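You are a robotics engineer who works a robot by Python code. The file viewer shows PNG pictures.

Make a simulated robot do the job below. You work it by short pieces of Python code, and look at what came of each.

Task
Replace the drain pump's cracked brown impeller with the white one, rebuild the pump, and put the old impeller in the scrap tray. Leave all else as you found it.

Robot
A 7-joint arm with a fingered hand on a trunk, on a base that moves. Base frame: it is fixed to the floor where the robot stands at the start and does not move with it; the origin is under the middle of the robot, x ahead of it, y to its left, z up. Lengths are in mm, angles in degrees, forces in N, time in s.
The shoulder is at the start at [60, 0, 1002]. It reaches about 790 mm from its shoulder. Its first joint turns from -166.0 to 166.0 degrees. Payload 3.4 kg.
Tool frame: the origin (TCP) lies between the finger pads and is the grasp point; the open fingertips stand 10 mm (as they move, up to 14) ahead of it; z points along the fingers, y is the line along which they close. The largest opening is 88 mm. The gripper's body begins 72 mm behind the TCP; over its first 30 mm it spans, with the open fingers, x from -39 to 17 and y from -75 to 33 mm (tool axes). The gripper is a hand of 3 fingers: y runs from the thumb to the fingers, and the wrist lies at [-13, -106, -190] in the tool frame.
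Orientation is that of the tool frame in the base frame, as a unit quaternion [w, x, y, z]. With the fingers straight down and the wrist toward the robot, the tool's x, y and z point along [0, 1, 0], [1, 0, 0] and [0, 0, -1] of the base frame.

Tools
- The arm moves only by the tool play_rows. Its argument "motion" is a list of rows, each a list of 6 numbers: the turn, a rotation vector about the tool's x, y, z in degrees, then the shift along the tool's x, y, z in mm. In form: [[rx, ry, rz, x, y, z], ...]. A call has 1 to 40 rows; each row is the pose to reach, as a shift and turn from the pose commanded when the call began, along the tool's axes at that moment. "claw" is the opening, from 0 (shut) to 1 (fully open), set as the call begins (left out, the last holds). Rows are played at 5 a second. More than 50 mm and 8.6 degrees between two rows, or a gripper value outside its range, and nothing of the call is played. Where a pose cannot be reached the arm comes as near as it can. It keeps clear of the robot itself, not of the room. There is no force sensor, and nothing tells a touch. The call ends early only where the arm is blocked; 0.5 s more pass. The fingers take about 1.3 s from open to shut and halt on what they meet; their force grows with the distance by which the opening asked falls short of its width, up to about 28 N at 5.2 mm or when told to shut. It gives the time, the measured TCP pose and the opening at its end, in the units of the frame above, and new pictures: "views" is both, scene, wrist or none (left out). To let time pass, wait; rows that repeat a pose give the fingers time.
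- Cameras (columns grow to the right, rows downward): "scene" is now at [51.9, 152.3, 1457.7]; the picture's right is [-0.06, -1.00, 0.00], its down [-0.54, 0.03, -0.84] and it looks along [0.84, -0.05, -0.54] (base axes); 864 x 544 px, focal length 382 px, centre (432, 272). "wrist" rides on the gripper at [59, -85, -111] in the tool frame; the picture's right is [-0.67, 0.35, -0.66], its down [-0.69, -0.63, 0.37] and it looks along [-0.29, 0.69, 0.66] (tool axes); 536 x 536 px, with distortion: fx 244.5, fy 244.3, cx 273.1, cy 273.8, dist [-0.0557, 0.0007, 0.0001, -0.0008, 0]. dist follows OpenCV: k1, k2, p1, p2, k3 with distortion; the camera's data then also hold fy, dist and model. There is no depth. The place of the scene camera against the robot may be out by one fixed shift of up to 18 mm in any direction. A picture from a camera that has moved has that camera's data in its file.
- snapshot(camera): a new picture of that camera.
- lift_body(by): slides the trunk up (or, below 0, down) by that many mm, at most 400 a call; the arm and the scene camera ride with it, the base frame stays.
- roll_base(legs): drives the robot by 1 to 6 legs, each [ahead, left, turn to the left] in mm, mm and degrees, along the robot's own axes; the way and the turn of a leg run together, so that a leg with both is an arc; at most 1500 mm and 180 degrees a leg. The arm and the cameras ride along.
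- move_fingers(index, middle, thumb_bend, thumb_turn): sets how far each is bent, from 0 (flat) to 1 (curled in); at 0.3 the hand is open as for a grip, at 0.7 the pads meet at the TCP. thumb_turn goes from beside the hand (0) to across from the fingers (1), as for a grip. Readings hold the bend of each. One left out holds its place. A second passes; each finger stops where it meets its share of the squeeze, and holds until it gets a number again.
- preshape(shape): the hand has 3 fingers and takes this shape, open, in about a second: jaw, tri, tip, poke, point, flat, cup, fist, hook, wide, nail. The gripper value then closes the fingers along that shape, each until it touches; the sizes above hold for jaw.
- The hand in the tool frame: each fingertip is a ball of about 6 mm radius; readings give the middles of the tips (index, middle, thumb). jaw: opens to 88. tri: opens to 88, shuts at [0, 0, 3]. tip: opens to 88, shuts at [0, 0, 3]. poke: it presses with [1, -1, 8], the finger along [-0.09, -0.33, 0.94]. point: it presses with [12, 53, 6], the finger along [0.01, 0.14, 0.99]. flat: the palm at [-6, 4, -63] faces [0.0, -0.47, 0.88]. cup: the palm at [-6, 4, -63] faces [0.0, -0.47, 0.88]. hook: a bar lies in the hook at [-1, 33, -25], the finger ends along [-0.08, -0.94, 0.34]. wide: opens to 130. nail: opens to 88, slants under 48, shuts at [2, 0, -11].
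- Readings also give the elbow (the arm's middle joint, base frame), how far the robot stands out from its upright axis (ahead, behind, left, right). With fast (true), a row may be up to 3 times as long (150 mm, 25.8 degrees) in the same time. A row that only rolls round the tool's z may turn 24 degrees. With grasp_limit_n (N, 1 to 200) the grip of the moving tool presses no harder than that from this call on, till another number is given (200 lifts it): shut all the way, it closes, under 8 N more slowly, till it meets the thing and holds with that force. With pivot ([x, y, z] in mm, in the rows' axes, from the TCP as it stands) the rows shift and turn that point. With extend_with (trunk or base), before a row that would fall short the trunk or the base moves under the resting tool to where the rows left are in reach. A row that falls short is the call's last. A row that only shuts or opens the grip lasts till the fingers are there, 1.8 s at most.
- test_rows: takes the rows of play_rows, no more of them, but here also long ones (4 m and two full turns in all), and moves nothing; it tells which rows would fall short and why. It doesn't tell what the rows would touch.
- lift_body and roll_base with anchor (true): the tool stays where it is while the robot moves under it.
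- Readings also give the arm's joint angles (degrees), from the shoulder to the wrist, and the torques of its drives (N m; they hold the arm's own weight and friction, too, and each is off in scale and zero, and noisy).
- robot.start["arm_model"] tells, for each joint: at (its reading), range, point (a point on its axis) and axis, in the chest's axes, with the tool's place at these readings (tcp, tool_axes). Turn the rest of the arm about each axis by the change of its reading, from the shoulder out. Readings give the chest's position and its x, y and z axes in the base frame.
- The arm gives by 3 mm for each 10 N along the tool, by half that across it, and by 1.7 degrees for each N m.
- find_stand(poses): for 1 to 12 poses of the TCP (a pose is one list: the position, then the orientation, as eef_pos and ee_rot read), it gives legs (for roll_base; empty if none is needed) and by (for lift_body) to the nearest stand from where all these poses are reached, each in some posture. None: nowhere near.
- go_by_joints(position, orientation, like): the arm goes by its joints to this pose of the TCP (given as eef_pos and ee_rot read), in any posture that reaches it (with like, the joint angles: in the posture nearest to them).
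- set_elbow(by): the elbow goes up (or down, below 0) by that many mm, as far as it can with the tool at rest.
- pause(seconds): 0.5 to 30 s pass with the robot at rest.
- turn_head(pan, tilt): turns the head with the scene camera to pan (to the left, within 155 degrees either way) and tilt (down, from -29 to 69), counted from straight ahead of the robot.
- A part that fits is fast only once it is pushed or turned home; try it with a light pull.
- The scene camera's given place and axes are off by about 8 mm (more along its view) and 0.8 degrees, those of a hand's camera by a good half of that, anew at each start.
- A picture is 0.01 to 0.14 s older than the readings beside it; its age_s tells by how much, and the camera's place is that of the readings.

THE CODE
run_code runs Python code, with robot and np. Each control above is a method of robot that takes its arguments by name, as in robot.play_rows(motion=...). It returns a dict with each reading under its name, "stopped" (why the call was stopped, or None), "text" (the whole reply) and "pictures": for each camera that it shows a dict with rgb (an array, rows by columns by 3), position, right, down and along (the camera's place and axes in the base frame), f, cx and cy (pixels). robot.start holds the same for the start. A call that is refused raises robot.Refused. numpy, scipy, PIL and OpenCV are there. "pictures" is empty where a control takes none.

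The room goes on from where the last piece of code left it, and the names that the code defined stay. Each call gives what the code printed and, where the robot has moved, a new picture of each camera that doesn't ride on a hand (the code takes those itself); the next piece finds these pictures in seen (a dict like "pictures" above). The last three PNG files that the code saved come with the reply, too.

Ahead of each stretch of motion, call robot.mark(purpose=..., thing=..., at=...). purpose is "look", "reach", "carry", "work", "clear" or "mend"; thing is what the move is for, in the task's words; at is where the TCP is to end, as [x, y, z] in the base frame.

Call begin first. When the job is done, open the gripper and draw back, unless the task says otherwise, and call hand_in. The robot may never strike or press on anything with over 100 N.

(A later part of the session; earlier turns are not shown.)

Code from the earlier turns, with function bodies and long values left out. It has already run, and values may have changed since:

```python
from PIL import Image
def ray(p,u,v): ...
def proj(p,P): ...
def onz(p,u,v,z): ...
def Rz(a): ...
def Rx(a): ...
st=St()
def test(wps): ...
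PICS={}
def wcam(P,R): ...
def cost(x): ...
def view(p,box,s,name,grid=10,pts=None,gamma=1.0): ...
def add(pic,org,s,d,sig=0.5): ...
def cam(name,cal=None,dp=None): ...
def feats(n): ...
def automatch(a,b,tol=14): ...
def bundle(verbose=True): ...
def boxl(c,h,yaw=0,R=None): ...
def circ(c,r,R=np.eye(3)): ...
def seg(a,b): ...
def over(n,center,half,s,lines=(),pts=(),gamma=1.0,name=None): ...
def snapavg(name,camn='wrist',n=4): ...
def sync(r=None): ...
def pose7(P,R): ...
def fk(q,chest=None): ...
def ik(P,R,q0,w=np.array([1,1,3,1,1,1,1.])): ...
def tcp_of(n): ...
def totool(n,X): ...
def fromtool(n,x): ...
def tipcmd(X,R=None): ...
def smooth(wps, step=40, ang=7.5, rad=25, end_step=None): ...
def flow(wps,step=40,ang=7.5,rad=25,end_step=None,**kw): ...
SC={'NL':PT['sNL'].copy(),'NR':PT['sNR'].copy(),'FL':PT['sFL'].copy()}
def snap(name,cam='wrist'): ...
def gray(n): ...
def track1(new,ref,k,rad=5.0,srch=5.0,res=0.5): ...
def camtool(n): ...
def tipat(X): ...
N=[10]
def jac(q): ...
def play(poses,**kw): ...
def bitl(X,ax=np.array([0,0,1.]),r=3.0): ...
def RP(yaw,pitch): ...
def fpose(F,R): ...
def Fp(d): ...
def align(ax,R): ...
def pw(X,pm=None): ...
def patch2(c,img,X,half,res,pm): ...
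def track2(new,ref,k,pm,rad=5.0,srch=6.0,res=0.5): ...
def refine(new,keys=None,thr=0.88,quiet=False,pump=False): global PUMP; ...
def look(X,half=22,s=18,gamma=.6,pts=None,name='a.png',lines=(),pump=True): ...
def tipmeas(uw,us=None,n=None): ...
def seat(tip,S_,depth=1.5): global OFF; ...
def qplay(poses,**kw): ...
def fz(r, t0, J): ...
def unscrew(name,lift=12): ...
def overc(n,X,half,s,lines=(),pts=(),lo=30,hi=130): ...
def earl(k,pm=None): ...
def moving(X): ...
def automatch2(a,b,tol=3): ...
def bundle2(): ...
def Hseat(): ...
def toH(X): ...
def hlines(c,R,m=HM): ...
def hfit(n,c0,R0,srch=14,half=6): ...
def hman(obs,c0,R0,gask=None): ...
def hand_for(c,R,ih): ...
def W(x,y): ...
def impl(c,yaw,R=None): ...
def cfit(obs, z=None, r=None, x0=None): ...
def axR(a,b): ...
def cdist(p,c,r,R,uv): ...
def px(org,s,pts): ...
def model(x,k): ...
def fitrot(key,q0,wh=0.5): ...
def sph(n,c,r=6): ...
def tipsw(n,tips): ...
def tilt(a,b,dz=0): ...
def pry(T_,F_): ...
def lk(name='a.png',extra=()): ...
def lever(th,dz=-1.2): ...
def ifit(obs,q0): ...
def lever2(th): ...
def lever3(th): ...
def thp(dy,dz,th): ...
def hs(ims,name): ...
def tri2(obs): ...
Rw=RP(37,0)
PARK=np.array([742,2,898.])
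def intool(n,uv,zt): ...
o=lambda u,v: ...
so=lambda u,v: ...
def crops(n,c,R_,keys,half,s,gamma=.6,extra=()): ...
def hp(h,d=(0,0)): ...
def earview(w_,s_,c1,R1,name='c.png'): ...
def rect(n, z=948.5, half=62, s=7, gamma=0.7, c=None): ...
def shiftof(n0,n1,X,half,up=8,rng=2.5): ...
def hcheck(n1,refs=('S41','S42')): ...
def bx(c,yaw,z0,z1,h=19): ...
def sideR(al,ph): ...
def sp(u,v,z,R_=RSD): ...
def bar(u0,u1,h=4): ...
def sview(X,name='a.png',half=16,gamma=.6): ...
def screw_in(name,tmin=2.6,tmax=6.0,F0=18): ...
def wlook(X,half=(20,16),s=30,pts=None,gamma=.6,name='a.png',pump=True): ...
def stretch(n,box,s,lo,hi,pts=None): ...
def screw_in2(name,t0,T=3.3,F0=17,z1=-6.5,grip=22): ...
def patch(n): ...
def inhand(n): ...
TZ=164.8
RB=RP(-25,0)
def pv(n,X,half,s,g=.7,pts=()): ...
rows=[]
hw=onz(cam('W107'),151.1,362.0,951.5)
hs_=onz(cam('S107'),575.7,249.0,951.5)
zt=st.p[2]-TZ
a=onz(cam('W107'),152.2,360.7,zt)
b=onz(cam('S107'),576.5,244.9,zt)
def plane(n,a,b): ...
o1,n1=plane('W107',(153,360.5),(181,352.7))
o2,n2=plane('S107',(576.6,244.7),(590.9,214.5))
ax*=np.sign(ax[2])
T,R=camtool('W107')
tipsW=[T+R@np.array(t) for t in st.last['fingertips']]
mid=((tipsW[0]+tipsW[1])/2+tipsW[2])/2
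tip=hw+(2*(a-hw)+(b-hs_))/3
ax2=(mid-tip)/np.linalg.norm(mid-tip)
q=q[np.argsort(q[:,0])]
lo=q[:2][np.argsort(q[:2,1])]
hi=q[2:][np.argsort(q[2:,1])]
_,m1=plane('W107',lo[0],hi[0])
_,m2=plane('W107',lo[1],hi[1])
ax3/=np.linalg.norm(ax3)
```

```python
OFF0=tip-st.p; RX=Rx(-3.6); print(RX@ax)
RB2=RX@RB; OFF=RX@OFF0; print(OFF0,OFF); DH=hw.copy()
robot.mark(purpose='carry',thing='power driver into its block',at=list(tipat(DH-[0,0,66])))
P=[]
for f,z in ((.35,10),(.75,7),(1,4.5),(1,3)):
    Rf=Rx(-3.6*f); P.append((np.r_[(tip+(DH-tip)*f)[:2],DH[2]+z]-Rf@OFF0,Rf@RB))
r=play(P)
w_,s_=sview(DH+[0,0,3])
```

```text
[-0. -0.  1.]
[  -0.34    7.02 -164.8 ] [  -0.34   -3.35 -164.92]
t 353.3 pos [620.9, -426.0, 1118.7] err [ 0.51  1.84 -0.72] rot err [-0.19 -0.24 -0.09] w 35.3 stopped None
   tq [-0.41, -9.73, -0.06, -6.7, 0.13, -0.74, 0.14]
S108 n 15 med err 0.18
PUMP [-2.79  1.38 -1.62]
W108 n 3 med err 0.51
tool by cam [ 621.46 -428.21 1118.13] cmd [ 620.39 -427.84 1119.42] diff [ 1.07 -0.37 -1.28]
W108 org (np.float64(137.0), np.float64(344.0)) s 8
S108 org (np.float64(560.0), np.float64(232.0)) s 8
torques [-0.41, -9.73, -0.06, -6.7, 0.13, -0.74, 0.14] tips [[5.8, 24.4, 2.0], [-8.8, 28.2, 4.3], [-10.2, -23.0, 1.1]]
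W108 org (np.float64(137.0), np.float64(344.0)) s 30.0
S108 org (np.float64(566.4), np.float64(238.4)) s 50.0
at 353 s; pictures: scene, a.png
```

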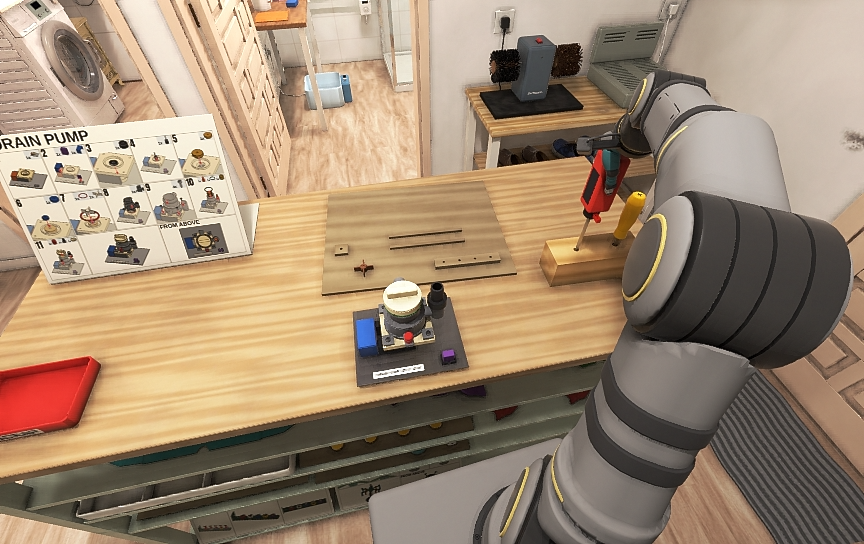

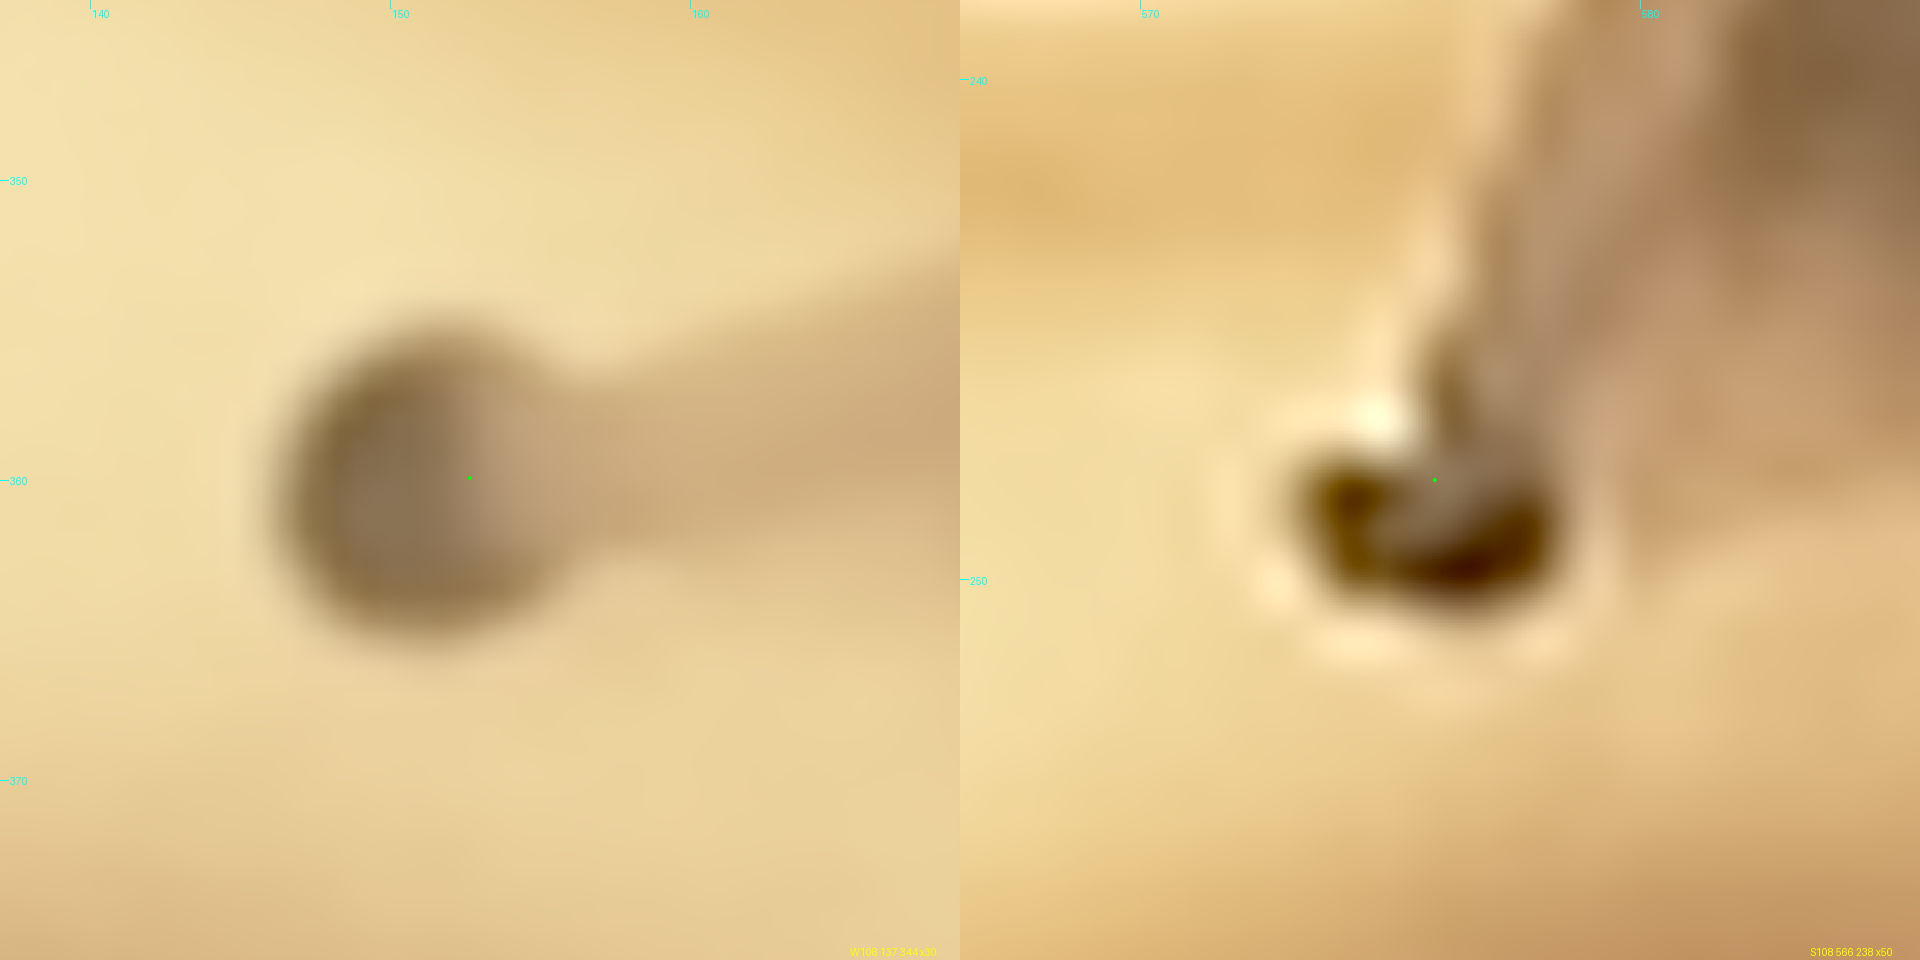

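```python
t0=np.array(st.last['joint torques']); J=jac(st.last['joint angles']); DHc=DH+[-0.2,0.6,0]
r=play([(tipat(DHc+[0,0,z]),RB2) for z in (0,-4,-10,-19)]); F=fz(r,t0,J); print('F',F)
if F<6:
    r=play([(tipat(DHc+[0,0,z]),RB2) for z in (-30,-43,-54,-61,-64.5,-66.5)]); print('F',fz(r,t0,J),r['fingertips'])
w_,s_=look(DH+[0,0,50],name=None); inhand(w_)
hs([pv('S6',[620,-431,1000],(50,70),6),pv('S88',[620,-431,1000],(50,70),6),pv(s_,[620,-431,1000],(50,70),6)],'a.png')
```

```text
t 354.7 pos [622.0, -426.7, 1096.5] err [ 1.81  0.54 -0.92] rot err [-0.09 -0.18 -0.16] w 36.2 stopped None
   tq [-0.04, -9.64, 0.12, -5.92, 0.23, -0.73, 0.1]
F 0.991281074719296
t 356.1 pos [622.1, -426.4, 1053.5] err [1.91 0.84 3.58] rot err [-0.22 -0.4  -0.15] w 36.2 stopped None
   tq [-0.53, -7.45, -0.01, -4.41, 0.06, -0.31, 0.12]
F 4.859604524226364 [[5.8, 24.4, 2.0], [-7.9, 28.6, 3.5], [-10.9, -21.5, 1.3]]
S109 n 15 med err 0.17
PUMP [-2.86  1.47 -1.62]
W109 n 2 med err 4.42
tool by cam [ 620.9  -427.58 1052.69] cmd [ 620.19 -427.24 1049.92] diff [ 0.7  -0.34  2.78]
W109 org (np.float64(192.0), np.float64(320.0)) s 18
S109 org (np.float64(561.0), np.float64(209.0)) s 18
torques [-0.53, -7.45, -0.01, -4.41, 0.06, -0.31, 0.12] tips [[5.8, 24.4, 2.0], [-7.9, 28.6, 3.5], [-10.9, -21.5, 1.3]]
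W109 hi [[270.9, 283.1], [264.6, 325.9]] lo [[206.4, 311.6], [195.4, 345.4]] body yaw [-7.  -8.3] hand yaw -25.0
at 356 s; pictures: scene, a.png
```

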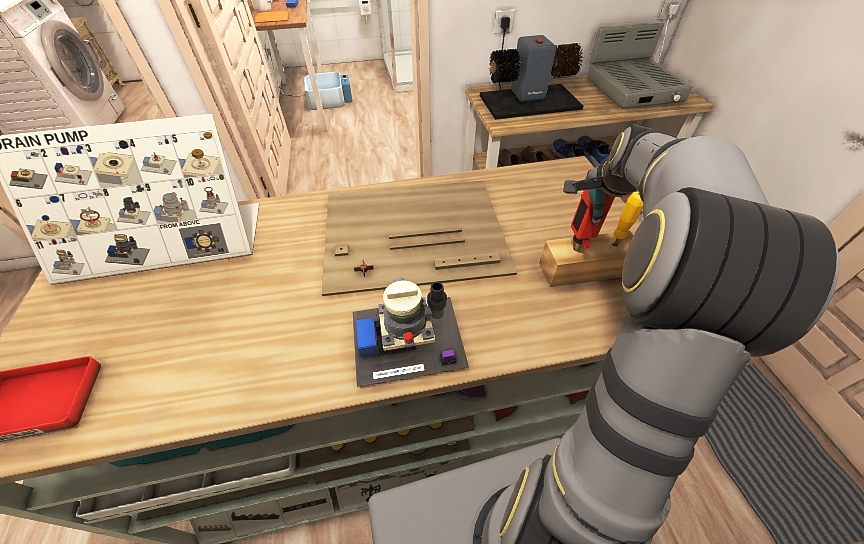

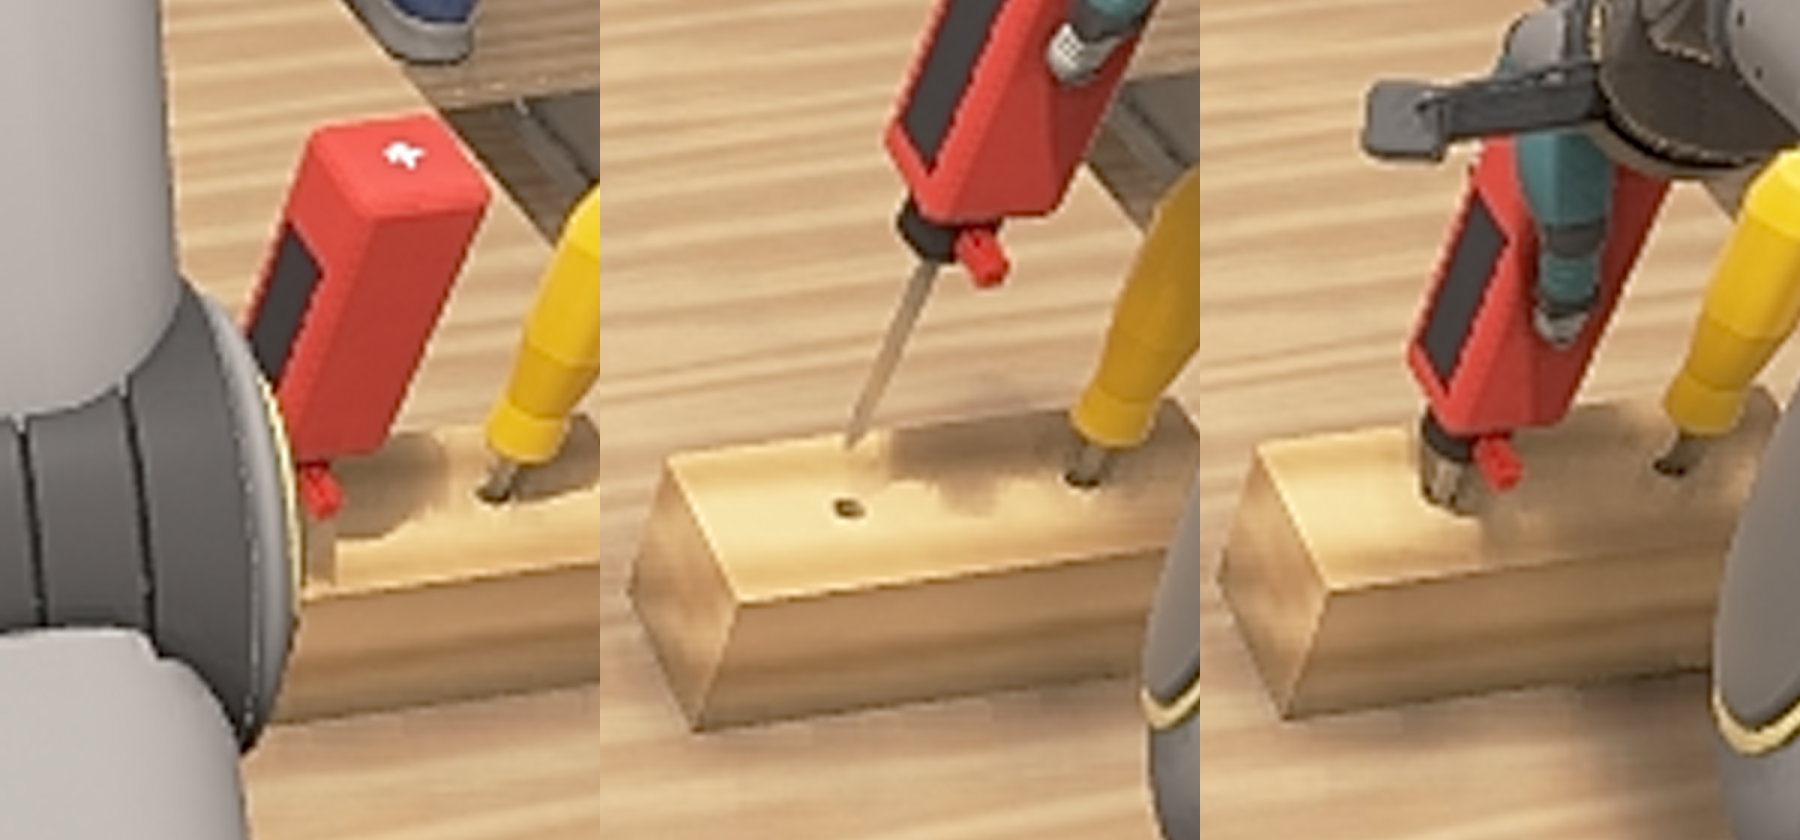

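```python
p0=st.p.copy(); ctr=np.r_[DH[:2],p0[2]]
def about(a,dz): return (ctr+Rz(a)@(p0-ctr)+[0,0,dz],Rz(a)@RB2)
robot.mark(purpose='clear',thing='power driver',at=list(about(14,95)[0]))
r=play([about(3,1.5),about(6,2),about(9,3),about(12,8),about(14,22),about(14,45),about(14,70),about(14,88),about(14,95)],claw=0.95,grasp_limit_n=200)
print(r['fingertips'])
w_,s_=look(DH+[0,0,50],name=None)
def pv0(n,X,half,s,g=.7):
    c=proj(cam(n),X); hx,hy=half
    return np.array(view(cam(n),(c[0]-hx,c[1]-hy,c[0]+hx,c[1]+hy),s,None,grid=0,gamma=g))
hs([pv0(n,[620,-431,1020],(50,70),6) for n in ('S6','S85',s_)],'a.png')
c=cam(s_)
for nm,uv in dict(tableL=(0,477),tableR=(727,329),cardNL=(51,283),cardNR=(251,256),cardFR=(259,204),trayFR=(96,358),trayNR=(78,425)).items(): print(nm,onz(c,*uv,884 if 'tray' not in nm else 900))
```

```text
t 358.6 pos [620.5, -426.9, 1146.7] err [1.27 0.42 1.78] rot err [-0.28 -0.31  0.05] w 82.1 stopped None
   tq [-0.06, -7.99, 0.48, -5.15, 0.37, -0.39, 0.1]
[[4.8, 47.8, 3.0], [-8.9, 48.0, 3.4], [-0.4, -48.1, 2.2]]
S110 n 15 med err 0.16
PUMP [-2.8   1.41 -1.58]
W110 n 4 med err 0.21
tool by cam [ 619.97 -427.18 1145.51] cmd [ 619.23 -427.32 1144.92] diff [0.74 0.14 0.59]
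W110 org (np.float64(139.0), np.float64(336.0)) s 18
S110 org (np.float64(561.0), np.float64(209.0)) s 18
torques [-0.06, -7.99, 0.48, -5.15, 0.37, -0.39, 0.1] tips [[4.8, 47.8, 3.0], [-8.9, 48.0, 3.4], [-0.4, -48.1, 2.2]]
tableL [480.15 592.96 884.  ]
tableR [ 401.07 -653.96  884.  ]
cardNL [892.03 657.71 884.  ]
cardNR [856.86 241.19 884.  ]
cardFR [1046.62  227.32  884.  ]
trayFR [651.31 497.31 900.  ]
trayNR [526.02 490.5  900.  ]
at 359 s; pictures: scene, a.png
```

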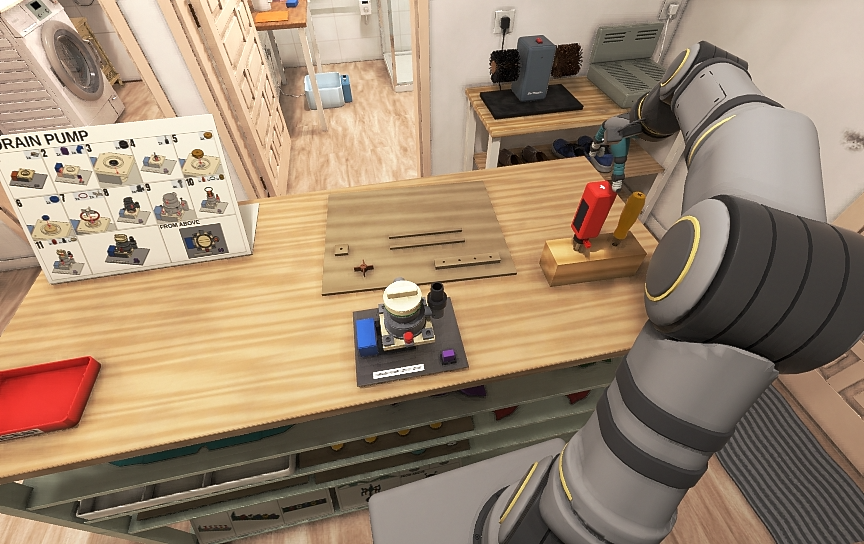

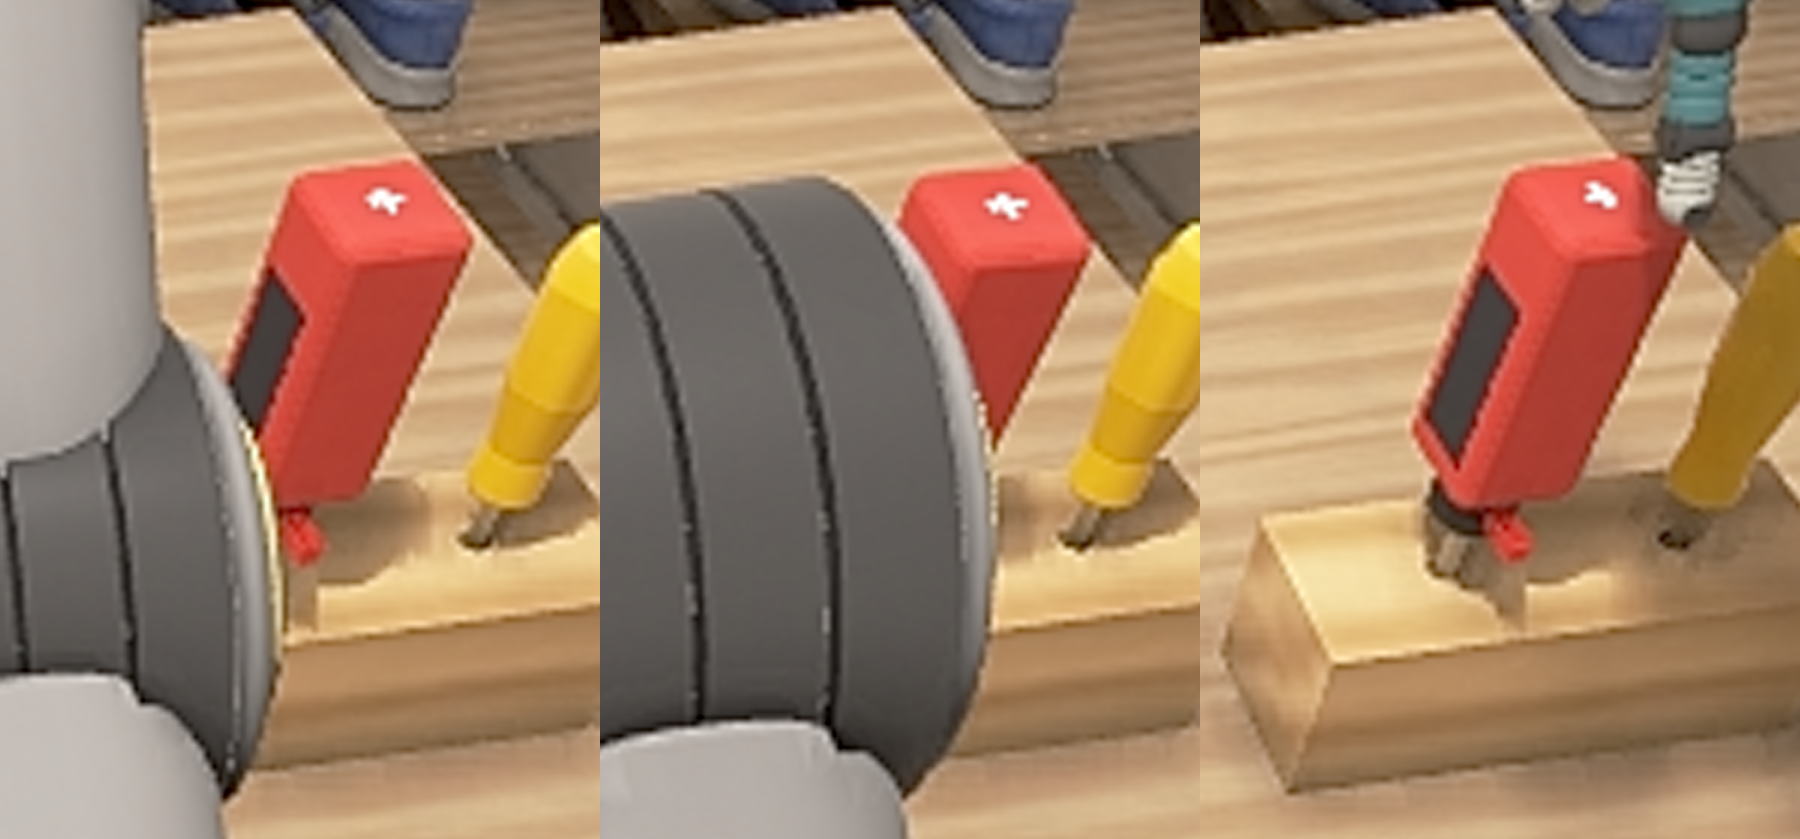

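```python
robot.mark(purpose='look',thing='scrap tray',at=list(st.p))
r=robot.turn_head(pan=10,tilt=50); st.last=r
snapavg('S111','scene'); refine('S111',quiet=True)
Image.fromarray(np.asarray(PICS['S111']['rgb']).clip(0,255).astype('uint8')).resize((1728,1088),Image.BICUBIC).save('s.png')
```

```text
S111 n 16 med err 0.27
at 360 s; pictures: scene, s.png
```

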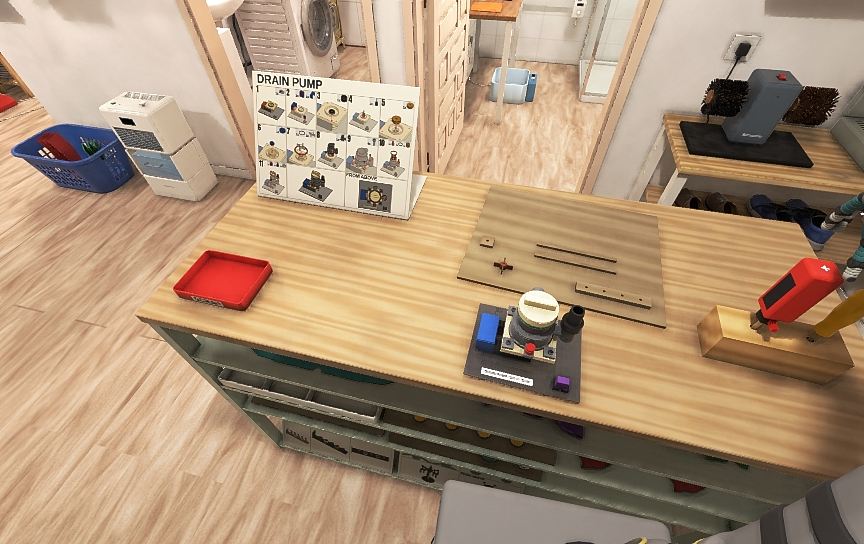

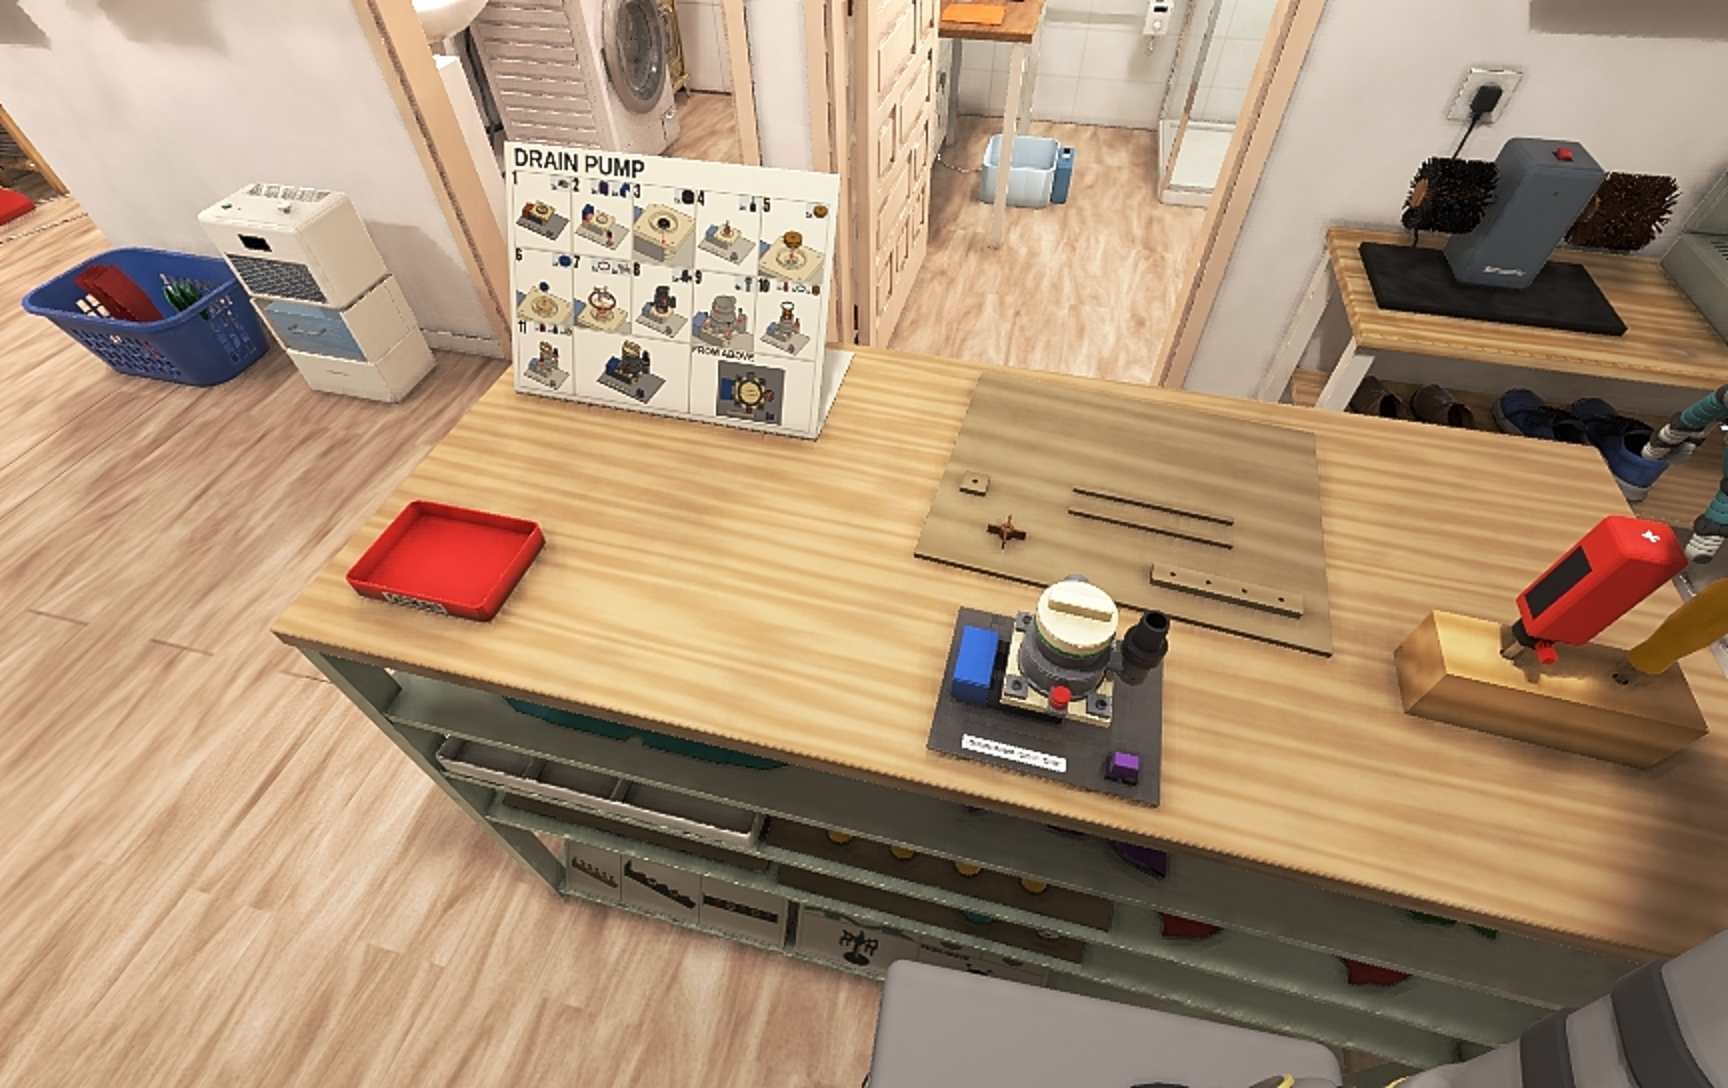

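```python
c=cam('S111')
TR=np.array([onz(c,*uv,903) for uv in [(207,250),(271.5,261),(243.5,304.5),(173,288)]]); print(TR,TR.mean(0))
print('imp',onz(c,503.0,263.5,901), PARK)
robot.mark(purpose='reach',thing='old brown impeller',at=[742,2,898])
r=robot.roll_base(legs=[[0,226,0]]); print(r['text']); sync(r)
snapavg('S112','scene'); refine('S112'); 
over('S112',np.array([742,2,898.]),(25,20),20,[],pts=[PARK],name='a.png')
```

```text
[[663.54 656.16 903.  ]
 [657.57 497.29 903.  ]
 [538.32 499.46 903.  ]
 [551.47 664.58 903.  ]] [602.73 579.37 903.  ]
imp [739.97  -1.48 901.  ] [742.   2. 898.]
clock: 361.9
eef_pos: [619.7, -199.4, 1147.3]
ee_rot: [0.032, 0.77, 0.637, -0.013]
width: 82.1
shape: jaw
bend: [0.33, 0.32, 0.32, 0.97]
fingertips: [[4.8, 47.8, 3.0], [-8.9, 48.0, 3.4], [-0.4, -48.1, 2.2]]
joint angles: [55.2, 19.4, 19.7, 78.9, 10.9, 46.9, -33.6]
joint torques: [-0.09, -8.2, 0.25, -5.13, 0.26, -0.36, 0.11]
elbow: [257.5, 8.2, 1339.6]
trunk travel left (down, up): [-576.0, 14.0]
robot x, y, heading: [122.8, 94.8, 0.0]
stands out: [559.0, 250.0, 263.0, 337.0]
chest position: [122.8, 96.7, 1102.2]
chest axes: [[1.0, 0.0017, 0.0003], [-0.0017, 1.0, -0.0003], [-0.0003, 0.0003, 1.0]]
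head pan, tilt: [9.9, 50.1]
S112 d [-1.06 -0.36 -0.15 -0.05  0.13 -0.03  0.    0.    0.  ] {'hole': 0.6, 'h1': 0.2, 'h2': 0.1, 'h3': 0.1, 'h4': 0.1, 'bFL': 0.6, 'bFR': 0.2, 'bNL': 1.0, 'bNR': 1.6, 'lNL': 0.2, 'lFL': 0.4, 'lFR': 0.2, 'lNR': 0.4, 'pFL': 0.5}
S112 org (np.float64(585.0), np.float64(257.0)) s 20
at 362 s; pictures: scene, a.png
```

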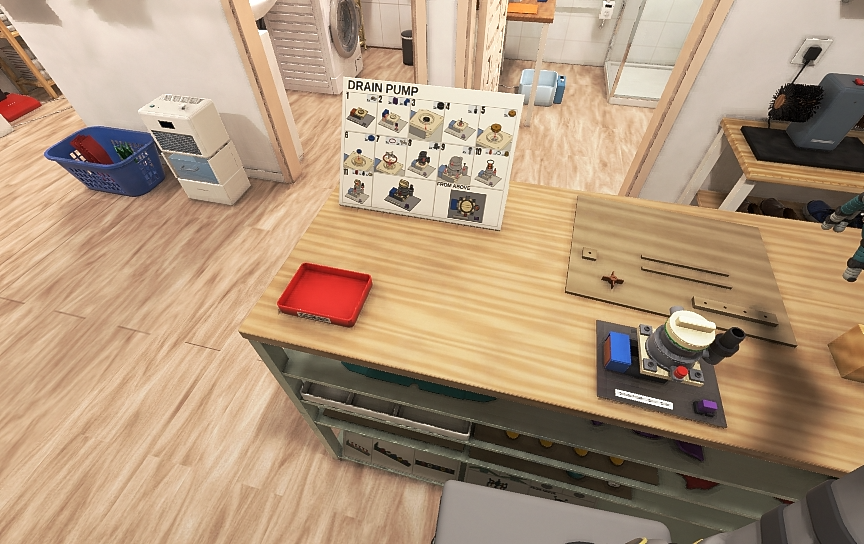

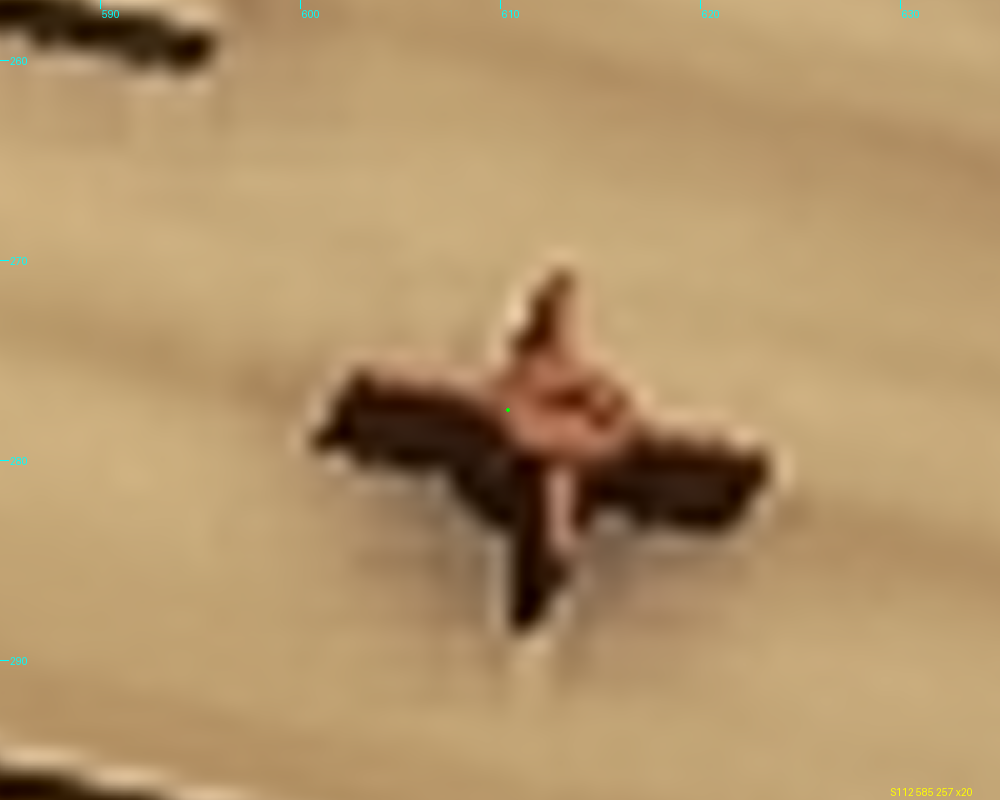

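```python
st.p=np.array([619.0,-200.8,1145.3]); st.R=Rz(14)@RB2
c=cam('S112'); hub=onz(c,613.3,277.5,901.5); print(hub)
B=[onz(c,*uv,900) for uv in [(603,275.5),(623.3,279.5),(613.3,270.7),(613,284.5)]]; print(np.round(B,1)); 
print([np.degrees(np.arctan2(*(B[0]-B[1])[1::-1]))-90,np.degrees(np.arctan2(*(B[2]-B[3])[1::-1]))])
print(tri2([('S112',(613.3,277.5)),('S111',(503,263.5))]))
TR2=np.array([onz(c,*uv,903) for uv in [(304,262),(373,274),(353,322.5),(277,304)]]); print(TR2,TR2.mean(0))
print(tri2([('S112',(373,274)),('S111',(271.5,261))]),tri2([('S112',(277,304)),('S111',(173,288))]))
PARK=np.array([742,2,898.])
wps=[(np.array([690,-110,1125.]),RP(15,0)),(PARK+[0,-4,125],RP(35,0)),(PARK+[0,0,30],Rw)]
test(wps+[(PARK,Rw),(PARK+[0,0,100],Rw),(np.array([650,300,1030.]),RP(42,0)),(np.array([600,575,960.]),RP(50,0)),(np.array([600,575,898.]),RP(50,0))])
over('S112',TR2.mean(0),(65,45),8,[np.r_[TR2,TR2[:1]]],name='a.png',gamma=.8);
```

```text
[739.81  -2.39 901.5 ]
[[743.1  17.5 900. ]
 [739.2 -22.9 900. ]
 [760.8  -5.3 900. ]
 [721.6  -0.2 900. ]]
[np.float64(-5.443066108332857), np.float64(-7.446973165319601)]
[737.38  -1.27 903.97] [-0.01  0.05  0.01 -0.05]
[737.38  -1.27 903.97]
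[[665.54 653.43 903.  ]
 [659.   495.41 903.  ]
 [534.88 498.71 903.  ]
 [549.67 661.51 903.  ]] [602.28 577.27 903.  ]
[653.43 493.05 909.12] [-0.03  0.25  0.04 -0.26]
[546.76 657.94 909.08] [ 0.06 -0.37 -0.06  0.38]
[653.43 493.05 909.12] [546.76 657.94 909.08]
every row is in reach
fingertips at the last pose, as now bent (base frame): [[630.0, 616.0, 891.0], [641.0, 607.0, 891.0], [572.0, 539.0, 892.0]]
S112 org (np.float64(262.0), np.float64(244.0)) s 8
at 362 s; pictures: scene, a.png
```

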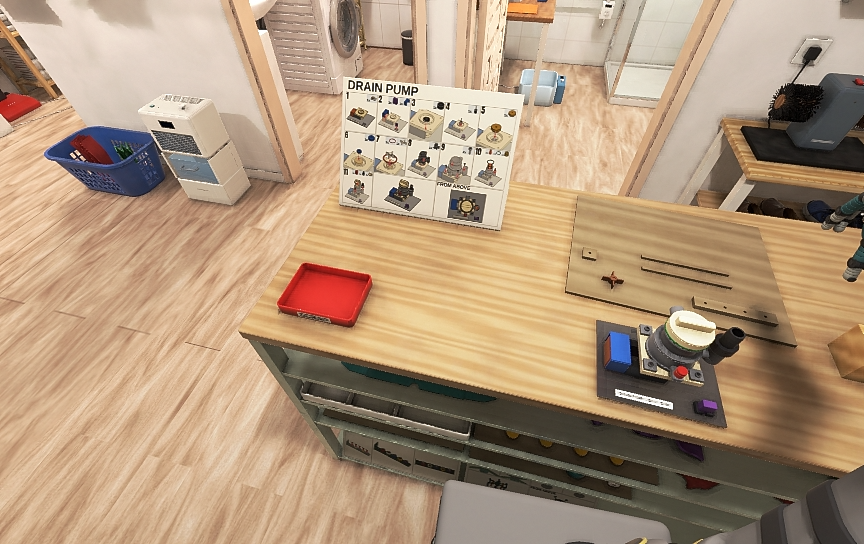

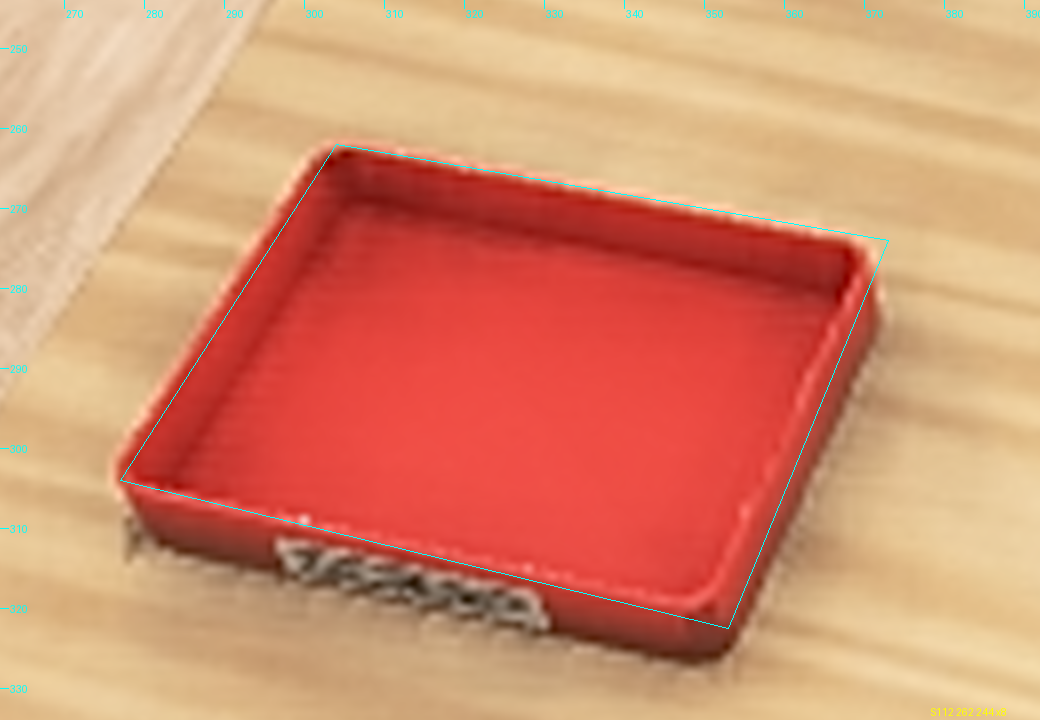

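```python
PK=np.array([740.8,1.3,898.])
wps=[(np.array([700,-100,1115.]),RP(15,0)),(PK+[0,-3,110],RP(35,0)),(PK+[0,0,25],Rw)]
robot.mark(purpose='reach',thing='old brown impeller',at=list(PK))
r=flow(wps,step=34,ang=6.5,rad=50,end_step=7,claw=0.4)
print(r['fingertips'],r['elbow'])
N[0]=112
w_,s_=look(np.array([740,-2,901.5]),half=40,s=11,pump=False,name=None)
T,R=camtool(w_); tw=[T+R@np.array(t)-[0,0,25] for t in r['fingertips']]; print(np.round(tw,1))
hs([over(w_,np.array([740,-2,901.5]),42,11,[],pts=tw+[[740,-2,901.5]]),over(s_,np.array([740,-2,915.]),30,15.4,[],pts=tw)],'a.png')
```

```text
t 365.0 pos [743.6, 2.8, 922.4] err [ 2.8  1.5 -0.6] rot err [-0.36 -0.21 -0.23] w 34.8 stopped None
   tq [-0.59, -10.8, 2.3, -4.17, 0.31, -0.19, 0.09]
[[5.2, 24.6, 3.6], [-8.2, 22.8, 2.5], [0.3, -24.2, 3.1]] [376.3, -31.4, 1227.3]
S113 n 13 med err 0.29
W113 too few []
tool by cam [743.43   4.45 922.26] cmd [740.8   1.3 923. ] diff [ 2.63  3.15 -0.74]
W113 org (np.float64(197.0), np.float64(303.0)) s 11
S113 org (np.float64(573.0), np.float64(237.0)) s 11
torques [-0.59, -10.8, 2.3, -4.17, 0.31, -0.19, 0.09] tips [[5.2, 24.6, 3.6], [-8.2, 22.8, 2.5], [0.3, -24.2, 3.1]]
[[760.   23.3 893.6]
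 [766.6  11.6 894.8]
 [723.9  -9.9 894.2]]
W113 org (np.float64(195.0), np.float64(301.0)) s 11
S113 org (np.float64(585.0), np.float64(243.0)) s 15.4
at 365 s; pictures: scene, a.png
```

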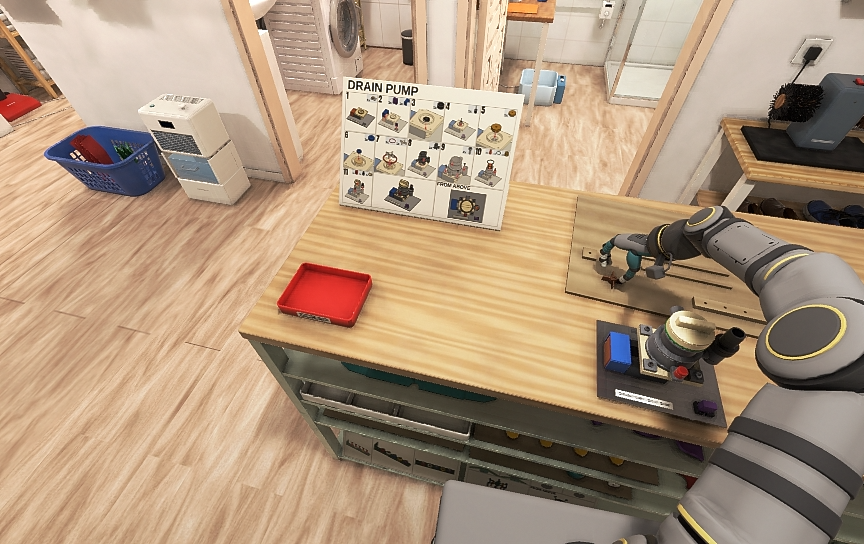

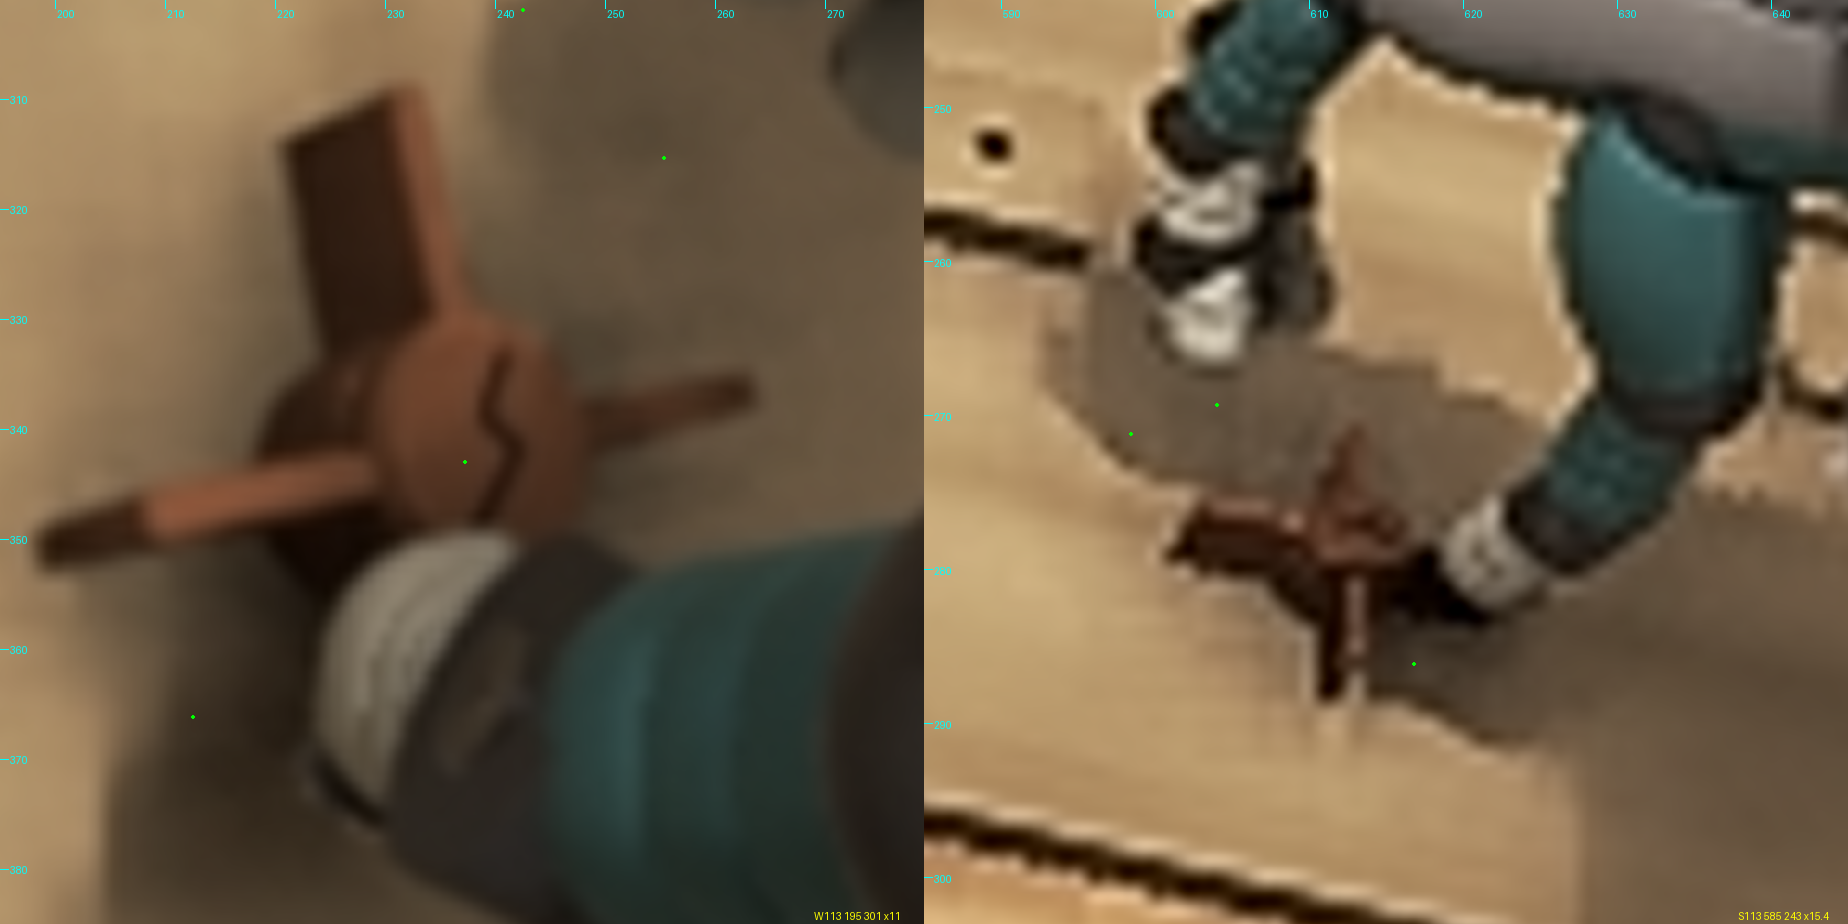

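```python
hub=onz(cam(w_),238.6,340.3,901.5); rel=R.T@(hub-T); print(hub,rel)
corr=R@np.array([rel[0]+1.9,rel[1]+2.5,0]); corr[2]=0; print(corr)
PK2=PK+corr; PK2[2]=898.3
robot.mark(purpose='reach',thing='old brown impeller',at=list(PK2))
r=play([(PK+corr*.6+[0,0,19],Rw),(PK2+[0,0,10],Rw),(PK2+[0,0,3.5],Rw),(PK2,Rw)])
snapavg('W114'); T,R=camtool('W114')
over('W114',np.array([740,-2,901.5]),55,9,[],name='a.png',gamma=.7); print(r['fingertips'],T)
```

```text
[741.54  -0.76 901.5 ] [-2.86 -4.61 20.79]
[-1.11 -2.03  0.  ]
t 366.2 pos [742.7, -0.3, 897.6] err [ 3.01  0.43 -0.7 ] rot err [-0.36 -0.21 -0.23] w 34.8 stopped None
   tq [-0.37, -10.86, 2.25, -4.12, 0.34, -0.15, 0.07]
W114 org (np.float64(205.0), np.float64(276.0)) s 9
[[5.2, 24.6, 3.6], [-8.2, 22.8, 2.5], [0.3, -24.2, 3.1]] [743.67   1.54 898.39]
at 366 s; pictures: scene, a.png
```

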